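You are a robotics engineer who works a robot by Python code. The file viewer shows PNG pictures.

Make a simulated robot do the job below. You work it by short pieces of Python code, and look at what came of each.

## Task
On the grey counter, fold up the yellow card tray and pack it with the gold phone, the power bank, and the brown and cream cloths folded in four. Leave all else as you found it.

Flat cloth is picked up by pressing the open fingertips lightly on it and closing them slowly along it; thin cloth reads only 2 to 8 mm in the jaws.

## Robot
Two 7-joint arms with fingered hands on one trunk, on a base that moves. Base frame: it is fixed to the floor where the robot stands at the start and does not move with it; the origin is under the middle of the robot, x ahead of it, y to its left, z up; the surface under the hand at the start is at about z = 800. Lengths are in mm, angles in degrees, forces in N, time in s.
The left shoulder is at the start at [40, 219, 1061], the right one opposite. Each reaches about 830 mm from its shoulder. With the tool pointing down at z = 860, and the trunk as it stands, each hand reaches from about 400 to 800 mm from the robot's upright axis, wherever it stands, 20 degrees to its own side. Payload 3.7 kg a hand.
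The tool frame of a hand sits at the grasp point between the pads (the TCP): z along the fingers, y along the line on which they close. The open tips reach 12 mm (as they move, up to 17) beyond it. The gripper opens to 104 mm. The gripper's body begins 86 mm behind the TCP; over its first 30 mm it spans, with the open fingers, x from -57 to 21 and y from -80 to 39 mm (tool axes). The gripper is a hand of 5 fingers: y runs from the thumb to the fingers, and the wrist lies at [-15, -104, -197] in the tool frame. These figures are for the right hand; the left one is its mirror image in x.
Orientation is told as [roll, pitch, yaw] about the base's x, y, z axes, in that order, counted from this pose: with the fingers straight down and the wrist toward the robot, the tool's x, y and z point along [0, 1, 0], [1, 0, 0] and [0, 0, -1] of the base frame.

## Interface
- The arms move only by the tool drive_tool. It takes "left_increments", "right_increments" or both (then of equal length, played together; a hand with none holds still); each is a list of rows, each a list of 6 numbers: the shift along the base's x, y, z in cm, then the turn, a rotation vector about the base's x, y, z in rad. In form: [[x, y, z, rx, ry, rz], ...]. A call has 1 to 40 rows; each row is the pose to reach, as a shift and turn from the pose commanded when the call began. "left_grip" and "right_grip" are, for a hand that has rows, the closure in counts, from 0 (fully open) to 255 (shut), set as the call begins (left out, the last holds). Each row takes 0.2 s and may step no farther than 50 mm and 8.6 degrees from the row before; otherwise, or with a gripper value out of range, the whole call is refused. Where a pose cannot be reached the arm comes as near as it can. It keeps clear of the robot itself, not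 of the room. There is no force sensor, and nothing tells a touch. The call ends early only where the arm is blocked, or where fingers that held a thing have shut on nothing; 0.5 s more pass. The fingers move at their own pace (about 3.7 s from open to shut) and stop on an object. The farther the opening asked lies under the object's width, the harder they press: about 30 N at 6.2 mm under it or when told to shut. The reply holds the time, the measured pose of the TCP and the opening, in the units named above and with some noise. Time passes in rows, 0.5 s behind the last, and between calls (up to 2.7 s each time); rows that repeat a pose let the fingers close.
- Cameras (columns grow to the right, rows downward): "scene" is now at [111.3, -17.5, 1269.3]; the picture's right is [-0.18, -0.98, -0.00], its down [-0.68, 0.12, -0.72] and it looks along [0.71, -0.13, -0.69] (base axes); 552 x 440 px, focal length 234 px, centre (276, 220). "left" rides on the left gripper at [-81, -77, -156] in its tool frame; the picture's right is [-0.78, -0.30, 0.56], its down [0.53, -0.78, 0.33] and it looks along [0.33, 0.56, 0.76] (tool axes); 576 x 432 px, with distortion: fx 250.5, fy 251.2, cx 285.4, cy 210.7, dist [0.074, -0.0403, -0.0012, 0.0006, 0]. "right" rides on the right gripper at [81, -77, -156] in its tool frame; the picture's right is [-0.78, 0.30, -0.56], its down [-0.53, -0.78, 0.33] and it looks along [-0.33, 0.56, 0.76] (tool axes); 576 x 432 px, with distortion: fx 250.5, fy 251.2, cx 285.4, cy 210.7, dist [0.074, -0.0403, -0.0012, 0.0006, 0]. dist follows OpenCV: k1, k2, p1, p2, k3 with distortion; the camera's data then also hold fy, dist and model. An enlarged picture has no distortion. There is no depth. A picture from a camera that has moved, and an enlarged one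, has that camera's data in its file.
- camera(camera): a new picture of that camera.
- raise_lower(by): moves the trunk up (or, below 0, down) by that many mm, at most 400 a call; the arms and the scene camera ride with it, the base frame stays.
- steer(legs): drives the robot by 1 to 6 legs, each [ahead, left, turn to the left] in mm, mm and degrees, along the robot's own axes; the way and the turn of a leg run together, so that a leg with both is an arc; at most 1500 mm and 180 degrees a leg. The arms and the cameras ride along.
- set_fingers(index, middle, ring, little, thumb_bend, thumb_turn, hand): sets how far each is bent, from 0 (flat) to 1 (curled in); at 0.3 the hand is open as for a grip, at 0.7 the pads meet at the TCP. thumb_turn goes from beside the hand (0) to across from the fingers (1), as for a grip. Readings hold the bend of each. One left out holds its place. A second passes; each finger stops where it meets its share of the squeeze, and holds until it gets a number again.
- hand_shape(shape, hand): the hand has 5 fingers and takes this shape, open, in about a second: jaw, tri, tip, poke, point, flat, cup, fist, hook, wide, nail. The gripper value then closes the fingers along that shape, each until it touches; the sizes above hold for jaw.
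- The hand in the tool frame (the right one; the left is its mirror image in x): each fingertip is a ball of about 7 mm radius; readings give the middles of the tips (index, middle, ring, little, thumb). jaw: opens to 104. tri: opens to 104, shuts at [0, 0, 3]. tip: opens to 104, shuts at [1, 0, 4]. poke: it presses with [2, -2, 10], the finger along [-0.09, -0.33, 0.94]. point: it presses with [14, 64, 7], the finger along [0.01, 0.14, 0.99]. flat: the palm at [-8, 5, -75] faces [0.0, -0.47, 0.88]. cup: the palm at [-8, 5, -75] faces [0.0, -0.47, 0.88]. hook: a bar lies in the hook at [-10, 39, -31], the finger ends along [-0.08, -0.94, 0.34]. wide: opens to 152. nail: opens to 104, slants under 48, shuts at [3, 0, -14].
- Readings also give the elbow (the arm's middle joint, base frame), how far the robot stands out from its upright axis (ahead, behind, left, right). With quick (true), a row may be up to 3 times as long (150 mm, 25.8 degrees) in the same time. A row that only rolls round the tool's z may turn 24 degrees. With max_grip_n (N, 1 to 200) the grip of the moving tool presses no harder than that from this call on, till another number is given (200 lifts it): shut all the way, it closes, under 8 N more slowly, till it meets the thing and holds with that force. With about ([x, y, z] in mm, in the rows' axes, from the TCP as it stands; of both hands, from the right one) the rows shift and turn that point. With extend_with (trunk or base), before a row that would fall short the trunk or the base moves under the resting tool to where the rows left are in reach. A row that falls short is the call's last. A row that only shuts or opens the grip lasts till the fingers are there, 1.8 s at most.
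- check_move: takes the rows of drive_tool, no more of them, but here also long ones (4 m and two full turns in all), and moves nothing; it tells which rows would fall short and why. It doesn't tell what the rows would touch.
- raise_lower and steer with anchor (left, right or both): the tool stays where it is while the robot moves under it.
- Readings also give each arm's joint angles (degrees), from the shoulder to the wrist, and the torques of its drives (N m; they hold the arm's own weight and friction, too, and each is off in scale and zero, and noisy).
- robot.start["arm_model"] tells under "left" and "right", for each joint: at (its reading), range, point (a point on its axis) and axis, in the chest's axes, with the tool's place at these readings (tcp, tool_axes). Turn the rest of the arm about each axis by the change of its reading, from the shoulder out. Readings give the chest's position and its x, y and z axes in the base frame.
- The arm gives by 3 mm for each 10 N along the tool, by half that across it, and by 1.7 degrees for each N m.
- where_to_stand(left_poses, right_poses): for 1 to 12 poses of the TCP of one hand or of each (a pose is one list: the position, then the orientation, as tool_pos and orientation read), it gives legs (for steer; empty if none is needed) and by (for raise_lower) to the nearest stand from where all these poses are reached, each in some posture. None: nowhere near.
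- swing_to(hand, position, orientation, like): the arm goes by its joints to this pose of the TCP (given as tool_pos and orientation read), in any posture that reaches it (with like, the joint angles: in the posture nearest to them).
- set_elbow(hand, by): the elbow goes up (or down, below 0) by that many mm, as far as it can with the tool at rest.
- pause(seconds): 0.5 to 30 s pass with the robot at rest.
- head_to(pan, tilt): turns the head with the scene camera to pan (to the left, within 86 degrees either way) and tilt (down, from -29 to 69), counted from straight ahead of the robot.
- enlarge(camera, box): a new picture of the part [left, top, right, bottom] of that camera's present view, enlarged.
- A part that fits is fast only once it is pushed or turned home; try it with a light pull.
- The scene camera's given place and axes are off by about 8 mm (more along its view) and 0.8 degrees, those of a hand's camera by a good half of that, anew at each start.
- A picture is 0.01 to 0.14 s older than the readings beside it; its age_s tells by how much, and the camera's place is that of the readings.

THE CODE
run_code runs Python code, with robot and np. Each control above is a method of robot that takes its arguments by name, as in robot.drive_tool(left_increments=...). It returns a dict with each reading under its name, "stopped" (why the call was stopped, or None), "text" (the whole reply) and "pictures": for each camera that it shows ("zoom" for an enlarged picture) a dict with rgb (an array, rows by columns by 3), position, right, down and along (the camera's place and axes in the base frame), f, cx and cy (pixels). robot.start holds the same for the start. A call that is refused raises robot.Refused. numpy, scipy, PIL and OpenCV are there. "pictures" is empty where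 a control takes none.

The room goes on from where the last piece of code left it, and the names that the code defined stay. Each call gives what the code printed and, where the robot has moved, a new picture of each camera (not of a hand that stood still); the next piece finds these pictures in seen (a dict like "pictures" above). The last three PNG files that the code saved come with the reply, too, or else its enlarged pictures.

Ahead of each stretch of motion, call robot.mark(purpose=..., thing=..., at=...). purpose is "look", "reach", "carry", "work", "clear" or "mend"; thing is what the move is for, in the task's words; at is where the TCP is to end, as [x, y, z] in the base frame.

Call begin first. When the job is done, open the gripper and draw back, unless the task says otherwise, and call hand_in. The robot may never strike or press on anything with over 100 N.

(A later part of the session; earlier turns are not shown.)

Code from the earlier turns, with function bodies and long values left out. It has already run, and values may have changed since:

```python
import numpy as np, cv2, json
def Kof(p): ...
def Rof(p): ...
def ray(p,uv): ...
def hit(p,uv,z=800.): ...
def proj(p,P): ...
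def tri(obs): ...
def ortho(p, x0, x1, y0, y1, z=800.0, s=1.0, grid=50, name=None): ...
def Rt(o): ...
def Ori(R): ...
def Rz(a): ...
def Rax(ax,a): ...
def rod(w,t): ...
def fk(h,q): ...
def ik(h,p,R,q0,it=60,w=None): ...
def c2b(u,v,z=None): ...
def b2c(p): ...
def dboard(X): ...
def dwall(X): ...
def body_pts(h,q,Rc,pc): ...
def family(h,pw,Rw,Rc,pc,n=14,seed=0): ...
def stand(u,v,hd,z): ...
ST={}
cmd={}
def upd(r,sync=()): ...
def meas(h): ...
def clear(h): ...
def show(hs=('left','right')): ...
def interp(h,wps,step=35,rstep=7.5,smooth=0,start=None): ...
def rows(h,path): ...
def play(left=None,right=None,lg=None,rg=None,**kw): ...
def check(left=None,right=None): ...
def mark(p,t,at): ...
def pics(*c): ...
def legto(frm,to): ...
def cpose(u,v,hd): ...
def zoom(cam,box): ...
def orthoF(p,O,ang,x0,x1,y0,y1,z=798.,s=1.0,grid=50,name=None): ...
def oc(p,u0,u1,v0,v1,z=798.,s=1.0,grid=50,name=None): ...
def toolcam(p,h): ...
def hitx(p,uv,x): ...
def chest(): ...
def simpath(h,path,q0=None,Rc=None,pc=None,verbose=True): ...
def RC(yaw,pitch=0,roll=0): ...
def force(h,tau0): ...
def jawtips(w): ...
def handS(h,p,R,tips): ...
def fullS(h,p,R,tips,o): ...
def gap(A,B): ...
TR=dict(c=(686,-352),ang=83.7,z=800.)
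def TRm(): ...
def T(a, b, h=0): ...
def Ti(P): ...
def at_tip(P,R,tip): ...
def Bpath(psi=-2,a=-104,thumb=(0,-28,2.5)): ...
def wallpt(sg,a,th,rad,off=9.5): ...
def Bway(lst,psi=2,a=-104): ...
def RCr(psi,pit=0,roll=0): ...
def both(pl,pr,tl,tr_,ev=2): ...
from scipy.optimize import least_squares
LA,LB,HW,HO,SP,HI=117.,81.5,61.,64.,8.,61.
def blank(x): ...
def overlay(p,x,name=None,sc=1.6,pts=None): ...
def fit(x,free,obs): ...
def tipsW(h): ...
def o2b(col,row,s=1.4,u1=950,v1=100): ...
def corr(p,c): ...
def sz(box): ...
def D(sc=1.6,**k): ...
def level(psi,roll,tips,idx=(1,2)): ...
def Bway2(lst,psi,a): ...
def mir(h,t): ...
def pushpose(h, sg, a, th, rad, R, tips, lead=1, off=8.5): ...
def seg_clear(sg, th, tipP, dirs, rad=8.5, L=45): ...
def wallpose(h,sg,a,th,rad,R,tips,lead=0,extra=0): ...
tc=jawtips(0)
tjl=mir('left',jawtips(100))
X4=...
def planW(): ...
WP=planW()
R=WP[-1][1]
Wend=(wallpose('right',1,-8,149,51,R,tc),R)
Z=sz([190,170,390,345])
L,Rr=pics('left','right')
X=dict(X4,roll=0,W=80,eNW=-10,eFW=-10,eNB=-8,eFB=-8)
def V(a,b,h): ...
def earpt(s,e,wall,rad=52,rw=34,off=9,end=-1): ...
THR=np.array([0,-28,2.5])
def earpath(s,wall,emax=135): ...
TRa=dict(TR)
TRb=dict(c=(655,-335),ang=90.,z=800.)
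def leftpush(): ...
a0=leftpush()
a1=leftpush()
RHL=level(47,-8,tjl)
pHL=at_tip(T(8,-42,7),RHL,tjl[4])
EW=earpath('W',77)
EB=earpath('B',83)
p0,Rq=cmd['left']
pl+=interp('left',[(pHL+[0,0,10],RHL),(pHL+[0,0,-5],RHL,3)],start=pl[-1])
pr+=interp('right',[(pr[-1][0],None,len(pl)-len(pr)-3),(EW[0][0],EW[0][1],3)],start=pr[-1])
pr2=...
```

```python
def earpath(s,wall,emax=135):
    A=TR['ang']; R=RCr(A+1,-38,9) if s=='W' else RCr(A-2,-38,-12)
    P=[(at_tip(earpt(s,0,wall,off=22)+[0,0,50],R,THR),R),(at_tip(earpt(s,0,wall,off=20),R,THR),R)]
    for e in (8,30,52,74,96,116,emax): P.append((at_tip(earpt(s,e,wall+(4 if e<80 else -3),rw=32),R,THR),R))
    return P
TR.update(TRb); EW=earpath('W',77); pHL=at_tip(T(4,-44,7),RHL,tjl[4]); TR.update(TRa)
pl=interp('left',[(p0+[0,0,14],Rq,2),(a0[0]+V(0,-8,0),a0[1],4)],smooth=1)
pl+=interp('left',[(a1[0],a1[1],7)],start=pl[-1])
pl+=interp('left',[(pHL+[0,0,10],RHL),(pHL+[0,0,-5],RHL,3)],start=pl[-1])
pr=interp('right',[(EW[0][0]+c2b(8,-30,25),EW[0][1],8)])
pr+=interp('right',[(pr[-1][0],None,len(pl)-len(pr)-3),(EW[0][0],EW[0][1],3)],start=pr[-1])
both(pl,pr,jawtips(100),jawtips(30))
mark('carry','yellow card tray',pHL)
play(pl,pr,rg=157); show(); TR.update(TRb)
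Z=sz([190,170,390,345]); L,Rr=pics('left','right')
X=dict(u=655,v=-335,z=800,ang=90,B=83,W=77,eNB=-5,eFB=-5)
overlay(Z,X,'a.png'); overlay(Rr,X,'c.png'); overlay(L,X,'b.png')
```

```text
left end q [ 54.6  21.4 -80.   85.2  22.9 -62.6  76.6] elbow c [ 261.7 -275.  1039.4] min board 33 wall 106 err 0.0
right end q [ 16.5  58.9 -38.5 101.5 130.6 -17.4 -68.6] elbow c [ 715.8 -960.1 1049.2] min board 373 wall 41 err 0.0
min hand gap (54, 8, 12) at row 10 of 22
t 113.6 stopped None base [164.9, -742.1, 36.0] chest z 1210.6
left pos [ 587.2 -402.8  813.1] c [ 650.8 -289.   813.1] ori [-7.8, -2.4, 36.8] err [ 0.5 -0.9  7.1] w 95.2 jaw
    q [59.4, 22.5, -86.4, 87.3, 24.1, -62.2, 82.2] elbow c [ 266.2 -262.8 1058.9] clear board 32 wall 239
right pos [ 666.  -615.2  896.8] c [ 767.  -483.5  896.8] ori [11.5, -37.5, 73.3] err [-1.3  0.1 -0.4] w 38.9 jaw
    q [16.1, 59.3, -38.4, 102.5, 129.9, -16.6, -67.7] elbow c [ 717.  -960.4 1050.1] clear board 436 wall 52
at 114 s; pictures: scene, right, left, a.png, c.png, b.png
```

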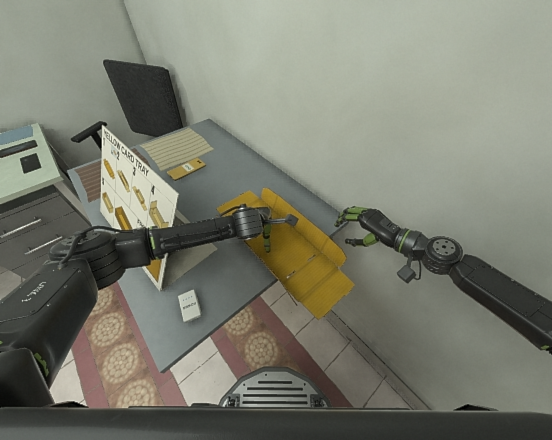

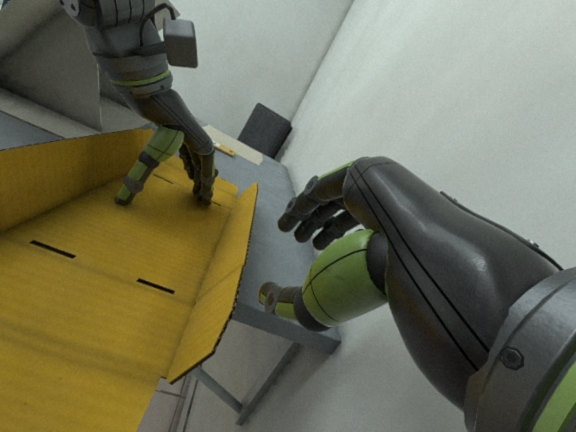

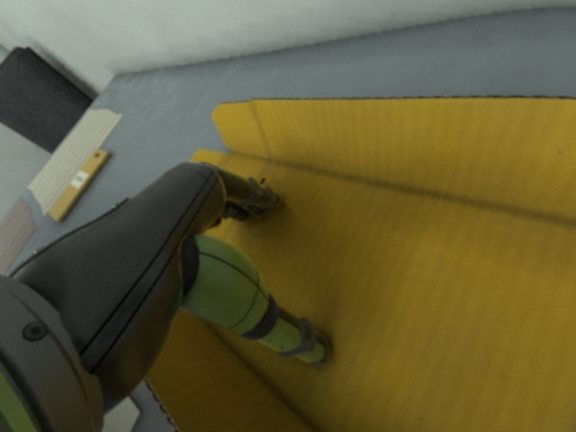

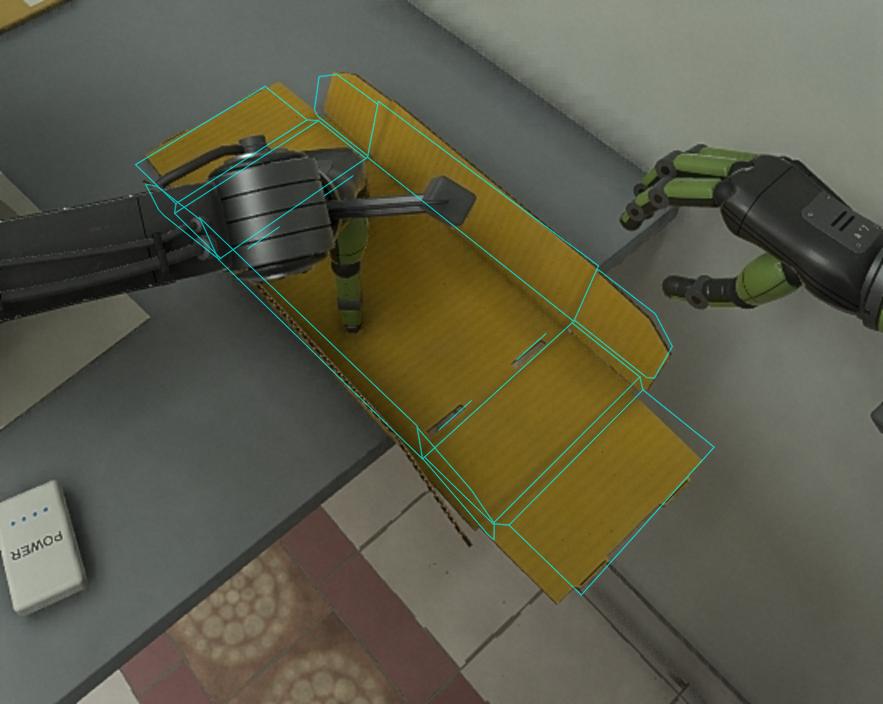

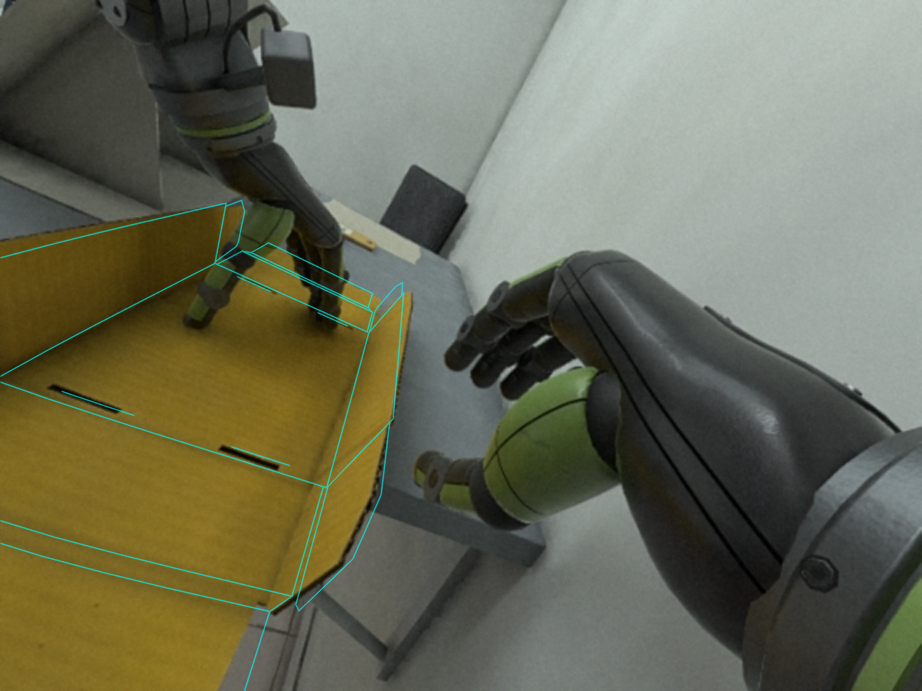

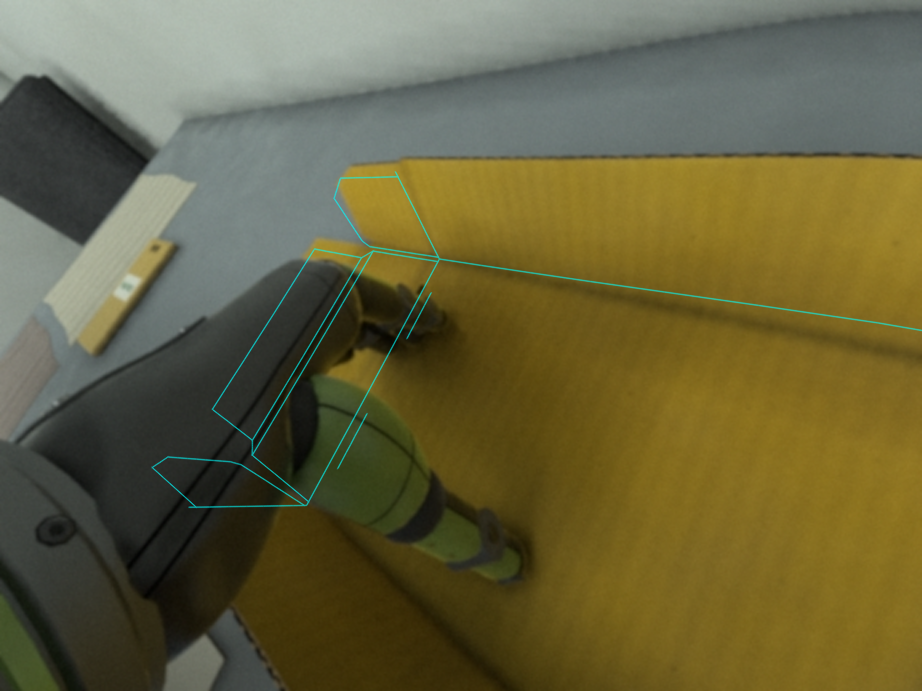

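```python
X5=fit(dict(X,ang=87),['u','v','z','ang','B','W','eNB','eNW','eFW','N'],[
 (Z,D(sNB=(448,417),sNW=(530,349),iNB=(557,603),iNW=(702,461),iFB=(146,158),iFW=(279,82),eNB2=(471,545),eNW2=(672,350),eFW1=(352,73),wNW=(599,268))),
 (Rr,D(sNB=(84,398),sNW=(250,457),eNW3=(276,612),wFW=(404,324),eFW1=(411,293))),
 (L,D(wFW=(401,158),cFW=(436,257),eFW1=(351,166)))])
overlay(Z,X5,'a.png'); overlay(Rr,X5,'c.png')
TR.update(c=(X5['u'],X5['v']),ang=X5['ang']); print(Ti(tipsW('left')))
```

```text
{'u': 655.2, 'v': -331.8, 'z': 794.6, 'ang': 87.6, 'B': 60.3, 'W': 65.1, 'eNB': -0.0, 'eNW': 0.2, 'eFW': 5.6, 'N': -1.8} res [ 1.9  4.6  2.   0.9  3.   5.5  5.   2.1  2.3  2.9  4.6  0.9  1.4 21.2  1.8 10.8  6.9  5.4]
[[ 81.4  35.6  12.4]
 [ 93.6  23.3  10.9]
 [107.   11.6  12. ]
 [115.2  -4.   28.2]
 [ -4.2 -44.1   9.1]]
at 114 s; pictures: a.png, c.png
```

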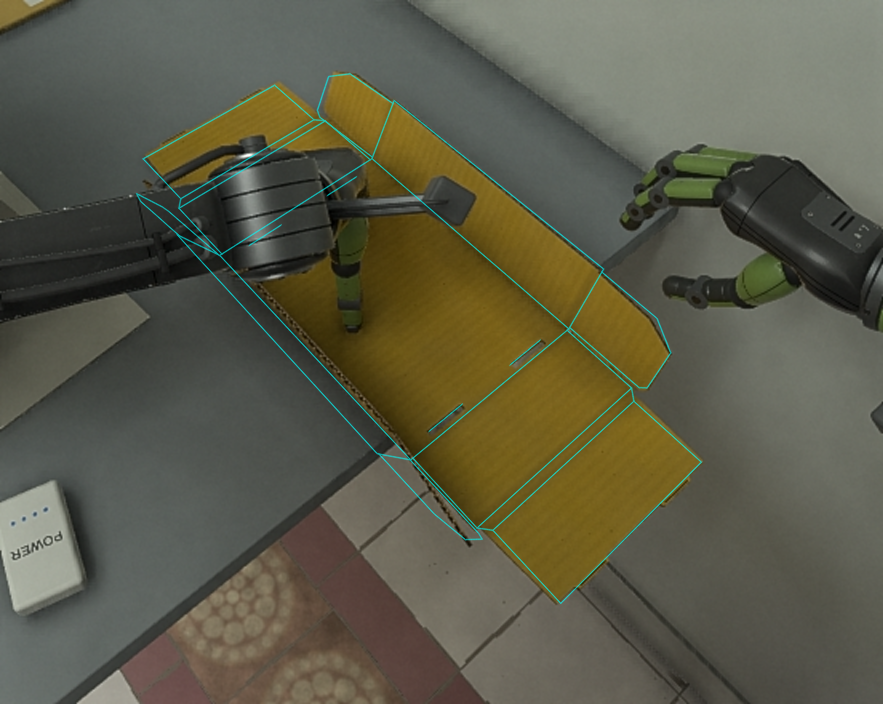

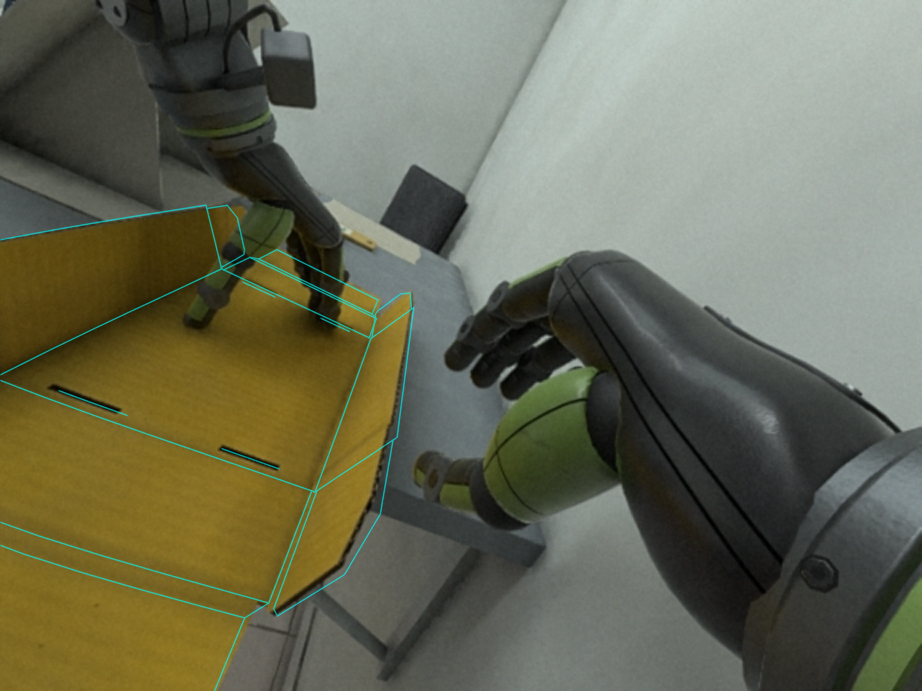

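```python
def fit(x,free,obs,prior=None):
    def res(v):
        y=dict(x); y.update(zip(free,v)); P=blank(y)[0]; r=[]
        for p,d in obs:
            for k,uv in d.items():
                v_=ray(p,uv)[0]
                if '_' in k:
                    k1,k2=k.split('_')[:2]; n=np.cross(v_,P[k2]-P[k1]); n/=np.linalg.norm(n); r+=[(P[k1]-p['position'])@n,0,0]
                else: r+=list(np.cross(P[k]-p['position'],v_))
        return np.array(r)
    s=least_squares(res,[x.get(k,0.) for k in free],loss='soft_l1',f_scale=2.5); y=dict(x); y.update({k:round(float(v),1) for k,v in zip(free,s.x)})
    print({k:y[k] for k in free},'res',np.linalg.norm(s.fun.reshape(-1,3),axis=1)); return y
X5=fit(dict(X,ang=87,z=799),['u','v','ang','B','W','eNB','eNW','eFW','N'],[
 (Z,D(sNB=(448,417),sNW=(530,349),iNB=(557,603),iNW=(702,461),iFB=(146,158),iFW=(279,82),eNB2=(471,545),eNW2=(672,350),eFW1=(352,73),wNW=(599,268),wNB_wFB=(300,327),wNB_wFB_2=(380,421))),
 (Rr,D(sNB=(84,398),sNW=(250,457),eNW3=(276,612),wNW_wFW=(400,365),eFW1=(411,293),wNB_wFB=(50,231))),
 (L,D(wFW=(401,158),cFW=(436,257),eFW1=(351,166),wNW_wFW=(850,155),cNW_cFW=(850,340),wNB_wFB=(255,650)))])
overlay(Z,X5,'a.png'); overlay(Rr,X5,'c.png')
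TR.update(c=(X5['u'],X5['v']),ang=X5['ang'])
```

```text
{'u': 654.5, 'v': -333.8, 'ang': 87.6, 'B': 74.6, 'W': 72.0, 'eNB': -8.5, 'eNW': -0.5, 'eFW': -3.1, 'N': -3.1} res [0.7 2.9 3.5 1.5 3.5 4.6 4.8 2.6 2.  1.6 3.7 0.5 2.6 1.2 1.1 0.4 3.3 0.2 4.6 6.1 4.2 1.3 3.6 4.7]
at 114 s; pictures: a.png, c.png
```

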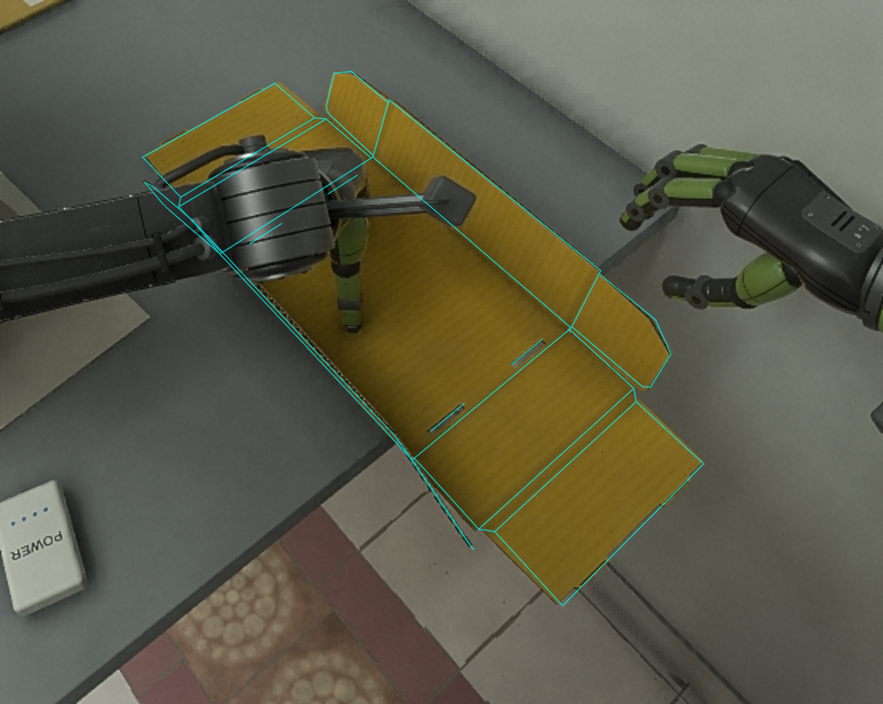

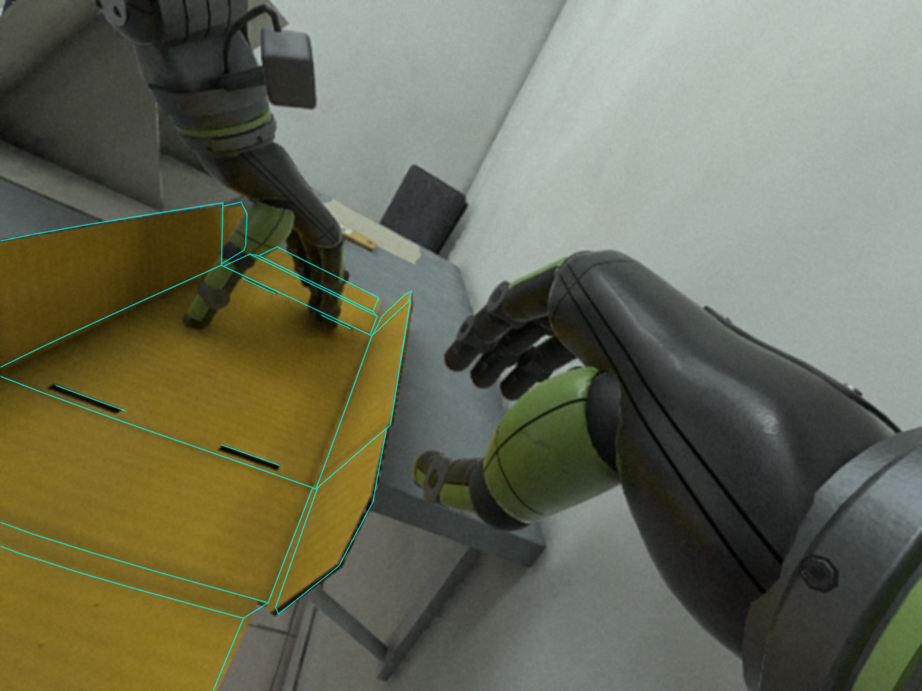

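```python
EW=earpath('W',72)
mark('work','yellow card tray',EW[7][0])
pr=interp('right',[(p,R,2) for p,R in EW[1:8]],smooth=0)
play(right=pr); show(('right',)); print(Ti(tipsW('right')))
Z=sz([220,190,380,330]); L,Rr=pics('left','right')
X=dict(X5,eNW=116)
overlay(Z,X,'a.png'); overlay(Rr,X,'c.png')
```

```text
t 117.1 stopped None base [165.0, -742.1, 36.0] chest z 1210.7
right pos [ 610.6 -537.2  867.3] c [ 698.3 -416.9  867.3] ori [11.6, -37.4, 70.9] err [-0.9  0.7  0.3] w 37.7 jaw
    q [36.9, 53.4, -71.8, 104.8, 129.8, 7.3, -64.9] elbow c [ 745.1 -898.4 1050.9] clear board 352 wall 102
[[ -57.5   42.5   81.1]
 [ -57.1   60.    78.8]
 [ -58.9   77.2   79.7]
 [ -64.4   93.7   87.7]
 [-100.6   43.9   48.4]]
at 117 s; pictures: scene, right, a.png, c.png
```

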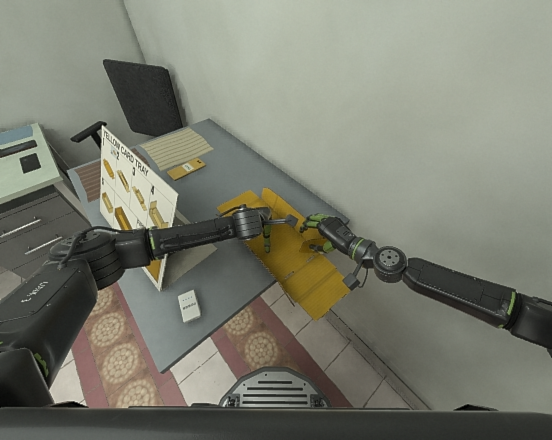

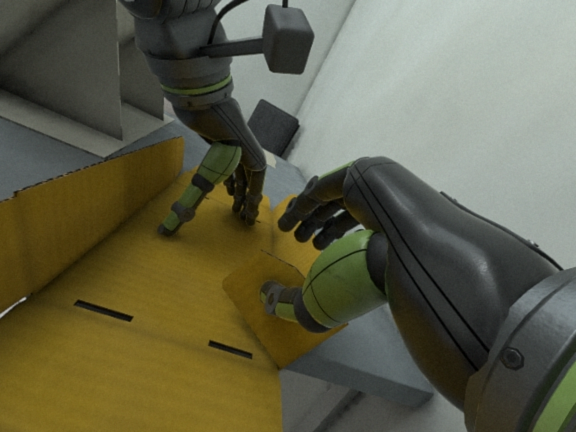

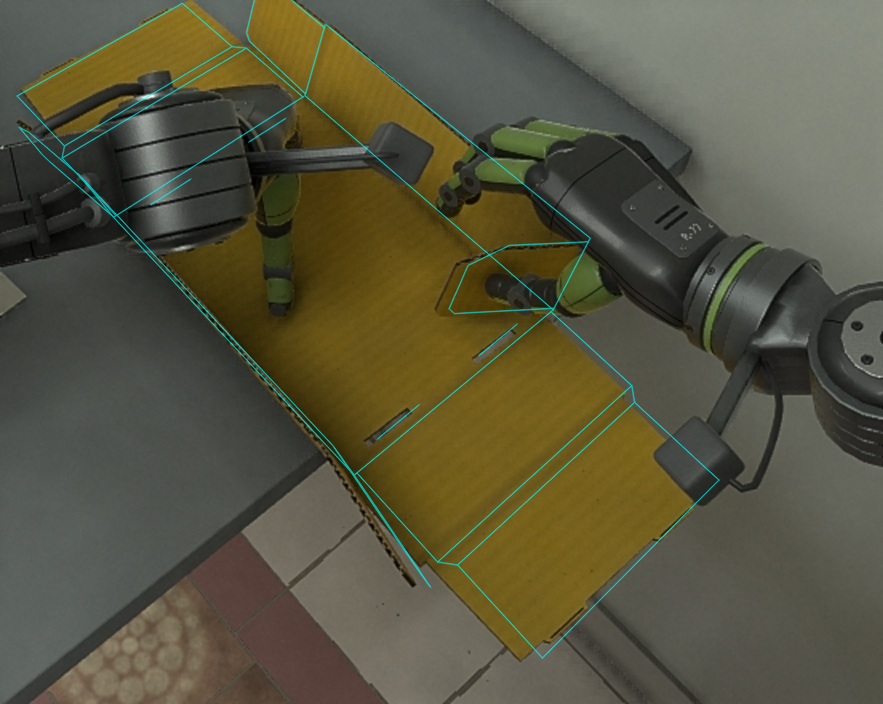

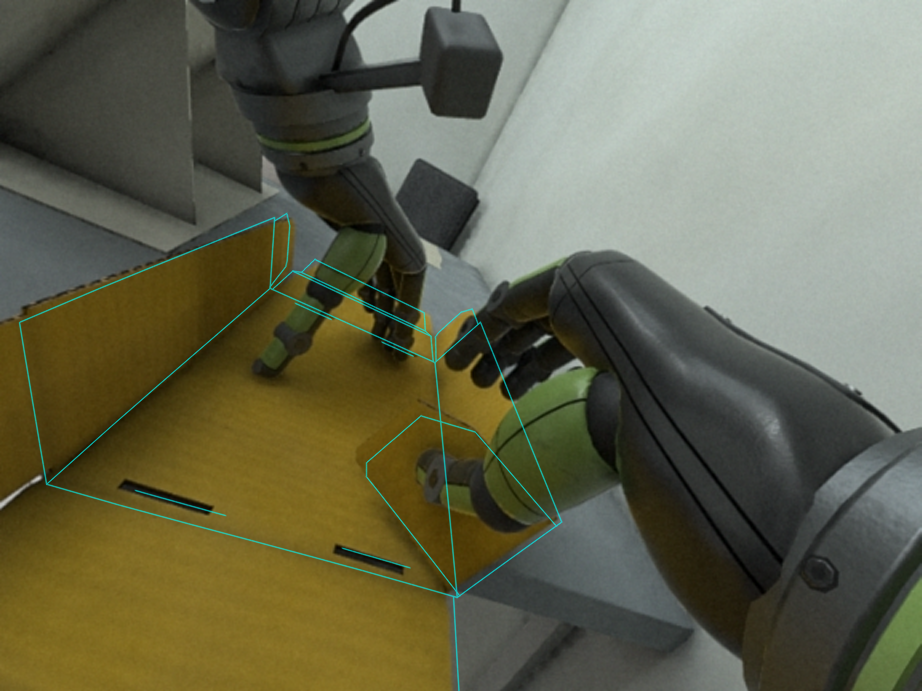

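```python
TR.update(c=(652.5,-334),ang=86.4)
EW=earpath('W',72,138); EB=earpath('B',74,138)
R=EW[0][1]
pr=interp('right',[(EW[8][0],R,2),(EW[7][0],R,1),(EW[6][0],R,1),(EW[5][0]+[0,0,6],R,1),(EW[4][0]+[0,0,42],R,2),(EB[0][0]+V(0,-6,6),EB[0][1],5),(EB[1][0]+V(0,-8,0),EB[1][1],2)]+[(p,R,2) for p,R in EB[2:]])
both([cmd['left']],pr,jawtips(100),jawtips(40)); check(right=pr); print(len(pr))
```

```text
left end q [ 59.   22.1 -86.5  85.7  25.1 -60.9  81.4] elbow c [ 267.7 -264.4 1057.2] min board 29 wall 237 err 0.0
right end q [ 45.3  39.8 -94.8 116.9 142.4  47.7 -99.4] elbow c [ 741.3 -821.6 1030.1] min board 255 wall 93 err 0.0
min hand gap (7, 8, 7) at row 28 of 29
right every row is in reach
right fingertips at the last pose, as now bent (base frame): [[508.0, -470.0, 875.0], [524.0, -475.0, 878.0], [539.0, -481.0, 886.0], [549.0, -490.0, 899.0], [508.0, -515.0, 844.0]]
29
at 117 s; pictures: scene
```

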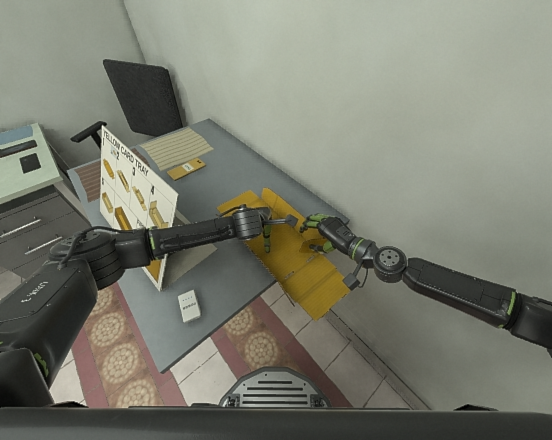

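```python
mark('work','yellow card tray',EB[1][0])
play(right=pr[:15]); show(('right',)); print(Ti(tipsW('right')))
Z=sz([220,190,380,330]); L,Rr=pics('left','right')
X=dict(X5,u=652.5,v=-334,ang=86.4,eNW=70)
overlay(Z,X,'a.png'); overlay(Rr,X,'c.png')
```

```text
t 121.0 stopped None base [165.0, -742.1, 36.0] chest z 1210.6
right pos [ 425.4 -561.1  845.8] c [ 520.5 -474.2  845.8] ori [-15.3, -37.2, 83.2] err [-1.5  0.5 -0.2] w 38.2 jaw
    q [28.1, 42.3, -95.6, 126.7, 127.2, 56.1, -103.9] elbow c [ 703.4 -876.6  990.9] clear board 295 wall 144
[[-124.1 -131.1   57.1]
 [-124.7 -113.9   61.4]
 [-127.3  -98.4   68.4]
 [-133.5  -86.2   81.9]
 [-168.1 -119.4   26. ]]
at 121 s; pictures: scene, right, left, a.png, c.png
```

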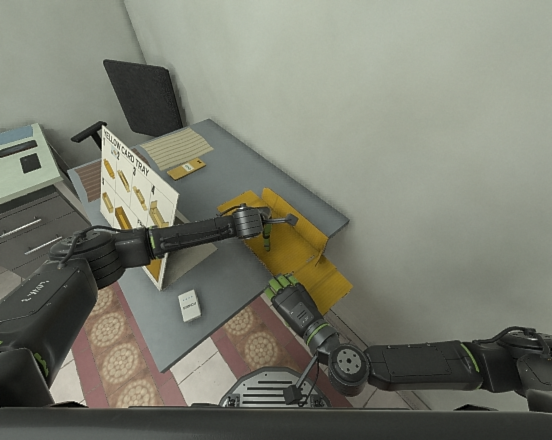

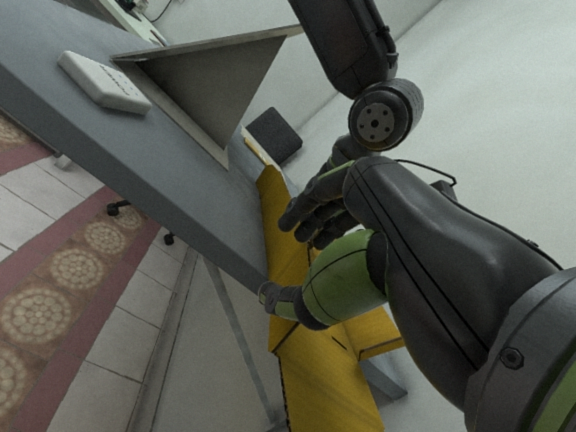

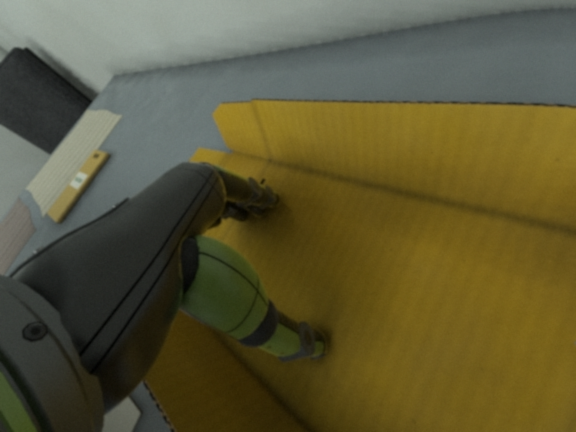

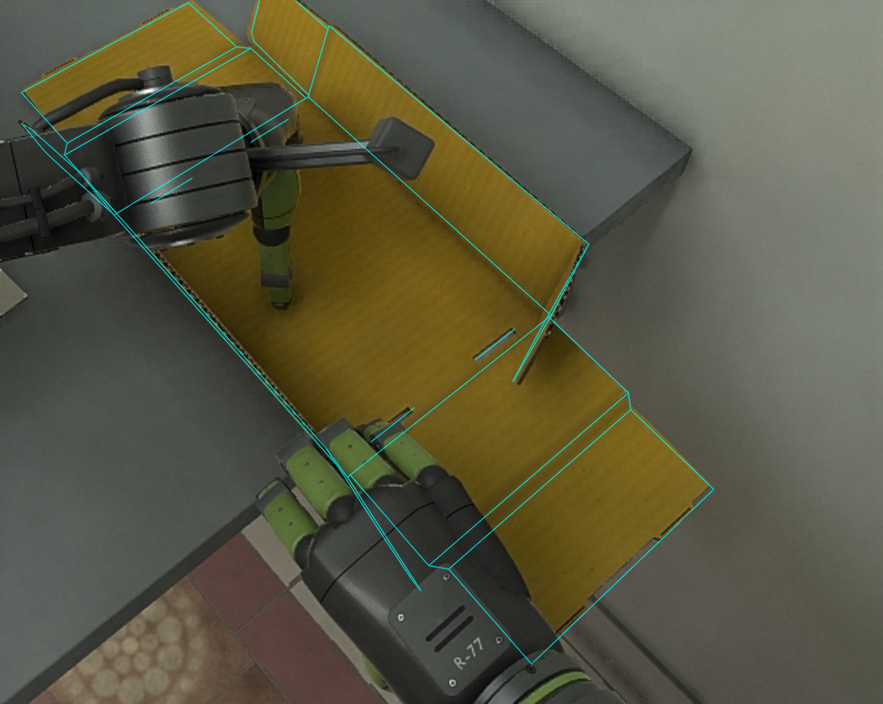

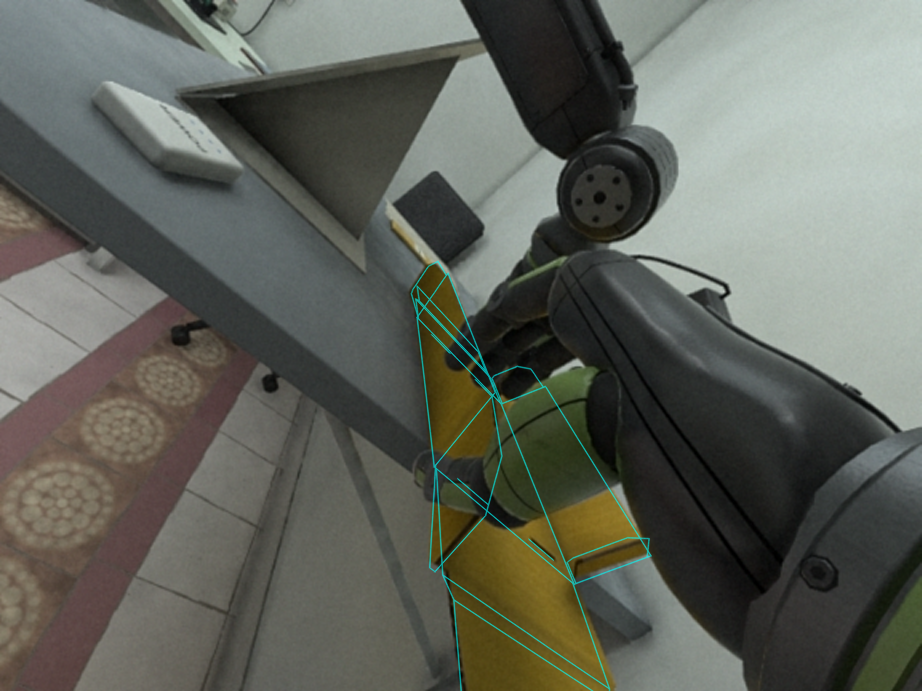

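```python
def earpath(s,wall,emax=138):
    A=TR['ang']; R=RCr(A+1,-42,7) if s=='W' else RCr(A,-46,-5)
    P=[(at_tip(earpt(s,0,wall,off=24)+[0,0,50],R,THR),R),(at_tip(earpt(s,0,wall,off=26,rw=42),R,THR),R)]
    for e,rw in ((8,42),(30,39),(52,35),(74,33),(96,32),(116,32),(emax,33)): P.append((at_tip(earpt(s,e,wall+(4 if e<80 else -3),rw=rw),R,THR),R))
    return P
EB=earpath('B',74)
tj40=np.array(ST['right_fingertips'])
print([Ti(tj40@R.T+p)[[0,4]].round(0).tolist() for p,R in EB])
pr=interp('right',[(p,R,2) for p,R in EB[1:]])
both([cmd['left']],pr,jawtips(100),jawtips(40))
mark('work','yellow card tray',EB[-1][0])
play(right=pr); show(('right',)); print(Ti(tipsW('right')))
Z=sz([220,190,380,330]); L,Rr=pics('left','right')
X=dict(X,eNW=68,eNB=138)
overlay(Z,X,'a.png'); overlay(Rr,X,'c.png')
```

```text
[[[-130.0, -124.0, 113.0], [-168.0, -114.0, 75.0]], [[-130.0, -128.0, 70.0], [-168.0, -118.0, 32.0]], [[-130.0, -102.0, 78.0], [-169.0, -92.0, 40.0]], [[-127.0, -82.0, 79.0], [-166.0, -72.0, 41.0]], [[-117.0, -64.0, 79.0], [-155.0, -54.0, 41.0]], [[-101.0, -52.0, 79.0], [-139.0, -42.0, 41.0]], [[-81.0, -52.0, 85.0], [-120.0, -42.0, 46.0]], [[-63.0, -54.0, 84.0], [-102.0, -44.0, 46.0]], [[-45.0, -63.0, 82.0], [-84.0, -53.0, 44.0]]]
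left end q [ 59.   21.9 -86.5  85.4  25.2 -60.9  81.3] elbow c [ 267.5 -265.  1057.2] min board 29 wall 237 err 0.0
right end q [ 38.2  43.2 -88.9 113.2 122.5  37.3 -79.5] elbow c [ 730.5 -853.1 1019.5] min board 272 wall 113 err 0.0
min hand gap (15, 8, 7) at row 15 of 16
t 125.3 stopped None base [165.0, -742.1, 36.0] chest z 1210.6
right pos [ 510.2 -498.1  866.6] c [ 592.4 -396.8  866.6] ori [-7.4, -45.8, 81.2] err [-1.   0.6  0.1] w 39.5 jaw
    q [37.5, 43.0, -88.2, 113.6, 122.9, 37.4, -80.8] elbow c [ 729.6 -853.5 1017.3] clear board 270 wall 118
[[-44.7 -63.9  82. ]
 [-44.7 -46.3  84.2]
 [-47.2 -29.9  89. ]
 [-54.4 -15.9 100. ]
 [-83.4 -54.6  45.1]]
at 126 s; pictures: scene, right, a.png, c.png
```

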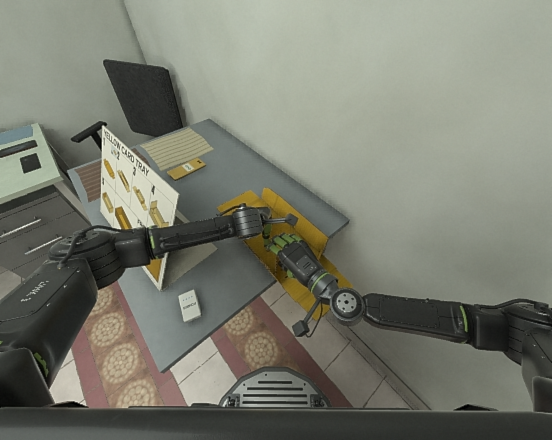

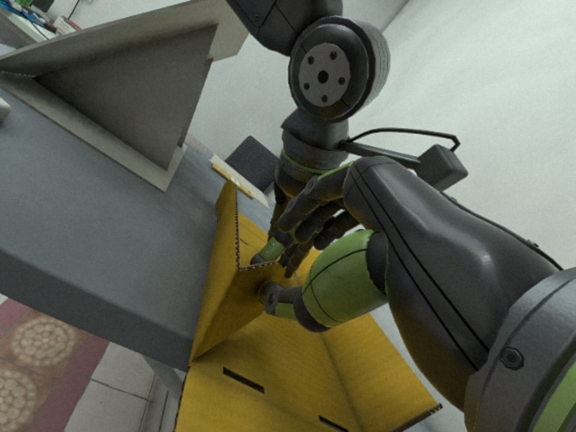

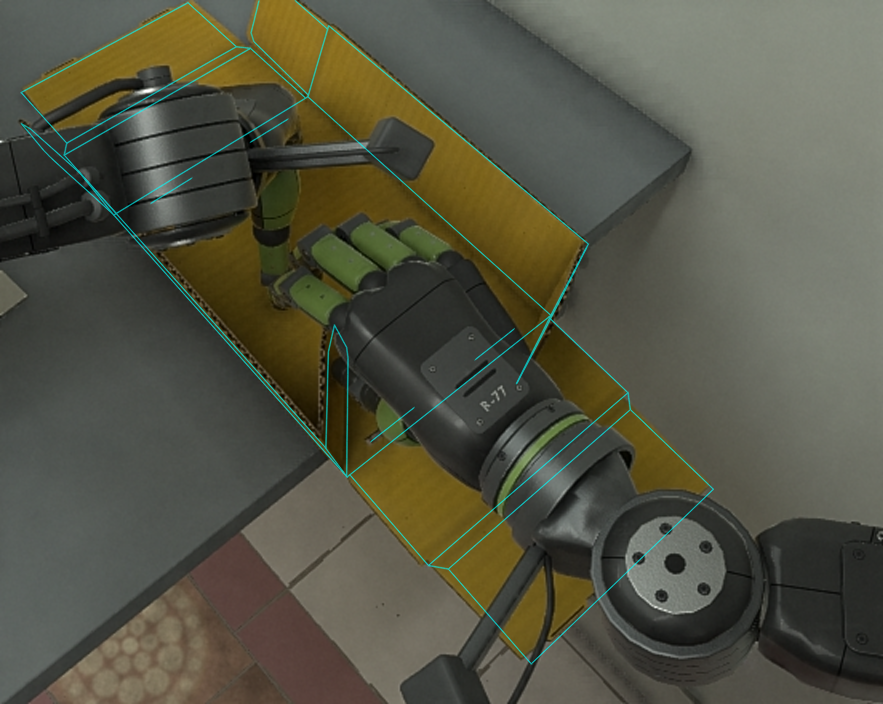

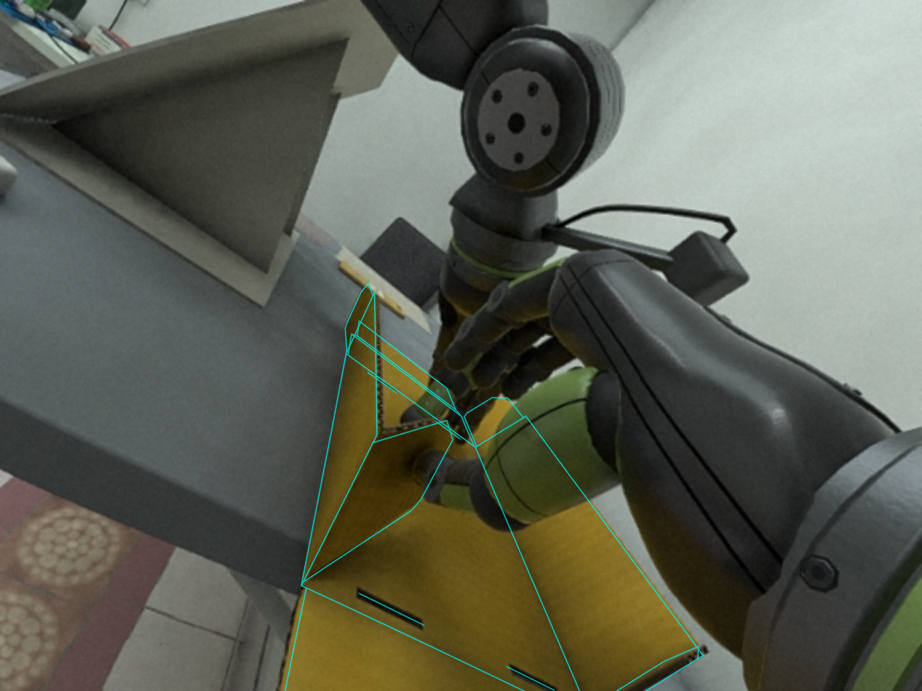

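```python
def gcount(w): return int(round(255*(1-w/104.)))
def Fp(s,h,b=-7): return T(-LA-s,b,h)
def finger_at(s,h,pit,w):
    R=RC(TR['ang'],pit); t=jawtips(w)[1]*[0,1,1]; return at_tip(Fp(s,h),R,t),R
def rollpose(phi,r,ht,st=10.5):
    f=np.radians(phi); P=np.array([-8*np.sin(f/2),64+8*np.cos(f/2)])
    F=P+r*np.array([-np.sin(f),np.cos(f)])+10*np.array([np.cos(f),np.sin(f)])
    d=F-[st,ht]; w=np.linalg.norm(d)-15; pit=-np.degrees(np.arctan2(d[1],-d[0]))-1
    R=RC(TR['ang'],pit); return at_tip(Fp(st,ht),R,jawtips(w)[4]),R,w,pit
RP=[rollpose(*a) for a in[(50,48,37),(75,48,37),(100,48,38),(122,47,38),(142,44,38),(158,40,37),(170,37,36),(180,35,35)]]
print([(round(x[2]),round(x[3])) for x in RP])
def planA():
    return [finger_at(*a,68) for a in[(160,-45,-56),(120,-55,-58),(60,-48,-58),(30,-14,-58),(32,19,-58),(27,42,-58),(14,62,-59)]]+[RP[0][:2]]
PA=planA()
R=EB[0][1]
pr=interp('right',[(EB[7][0],R,1),(EB[6][0],R,1),(EB[5][0]+[0,0,4],R,1),(EB[4][0]+[0,0,12],R,1)]+[finger_at(110,85,-50,68),finger_at(165,30,-54,68),PA[0]],smooth=1)
prA=interp('right',[PA[1],PA[2]]+[(p,R,2) for p,R in PA[3:-1]]+[(PA[-1][0],PA[-1][1],4)],start=pr[-1])
prB=interp('right',[x[:2] for x in RP[1:]],start=prA[-1])
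both([cmd['left']],pr+prA+prB,jawtips(100),jawtips(55)); check(right=pr+prA+prB)
print([Ti(jawtips(68)@R.T+p)[[1,4]].round(0).tolist() for p,R in pr])
```

```text
[(70, -60), (66, -44), (58, -27), (49, -13), (38, -1), (28, 5), (20, 9), (14, 11)]
left end q [ 59.   21.9 -86.4  85.3  25.2 -60.8  81.3] elbow c [ 267.4 -265.2 1057.2] min board 29 wall 237 err 0.0
right end q [ 121.2   -1.6 -145.   115.8  162.    17.3  -21. ] elbow c [ 656.2 -607.5 1362. ] min board 148 wall 56 err 233.0
min hand gap (7, 8, 2) at row 42 of 43
right every row is in reach
right fingertips at the last pose, as now bent (base frame): [[546.0, -528.0, 826.0], [562.0, -532.0, 826.0], [579.0, -534.0, 830.0], [594.0, -535.0, 841.0], [538.0, -581.0, 837.0]]
[[[-53.0, -39.0, 96.0], [-112.0, -45.0, 36.0]], [[-72.0, -36.0, 96.0], [-131.0, -42.0, 37.0]], [[-90.0, -38.0, 98.0], [-149.0, -44.0, 38.0]], [[-110.0, -41.0, 100.0], [-169.0, -47.0, 41.0]], [[-137.0, -35.0, 99.0], [-195.0, -42.0, 38.0]], [[-167.0, -22.0, 94.0], [-224.0, -30.0, 33.0]], [[-197.0, -9.0, 90.0], [-253.0, -19.0, 28.0]], [[-224.0, 1.0, 81.0], [-279.0, -10.0, 19.0]], [[-245.0, 4.0, 67.0], [-298.0, -7.0, 3.0]], [[-264.0, 4.0, 48.0], [-315.0, -7.0, -17.0]], [[-277.0, 4.0, 28.0], [-327.0, -7.0, -38.0]], [[-280.0, 4.0, 5.0], [-330.0, -7.0, -62.0]], [[-279.0, 4.0, -20.0], [-327.0, -7.0, -87.0]], [[-277.0, 4.0, -45.0], [-325.0, -7.0, -113.0]]]
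at 128 s; pictures: scene
```

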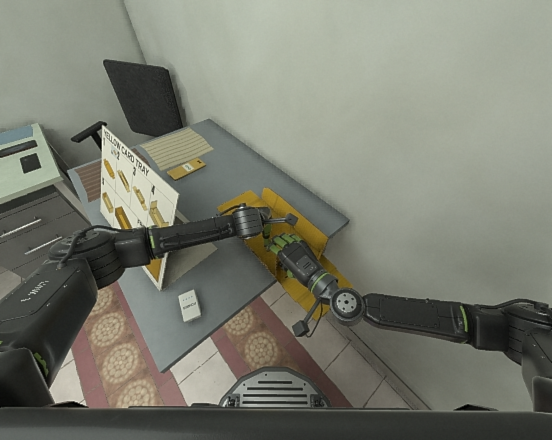

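```python
mark('reach','yellow card tray',PA[0][0])
play(right=pr,rg=gcount(68)); show(('right',)); print(Ti(tipsW('right')))
Z=sz([220,190,380,330]); L,Rr=pics('left','right')
X=dict(X,eNW=68,eNB=70)
overlay(Z,X,'a.png'); overlay(Rr,X,'c.png')
```

```text
t 131.2 stopped None base [165.0, -742.1, 36.0] chest z 1210.6
right pos [ 498.  -739.9  723.1] c [ 624.5 -636.8  723.1] ori [0.4, -56.2, 75.8] err [-2.  -0.2 -0.1] w 67.6 jaw
    q [15.5, 54.1, -99.8, 81.7, 59.7, 72.6, -18.2] elbow c [ 692.8 -955.5 1016. ] clear board 532 wall 155
[[-277.5  -15.   -44.9]
 [-277.5    1.9  -45. ]
 [-279.7   18.5  -42. ]
 [-290.8   34.3  -34. ]
 [-325.5   -8.7 -112.9]]
at 132 s; pictures: scene, right, a.png, c.png
```

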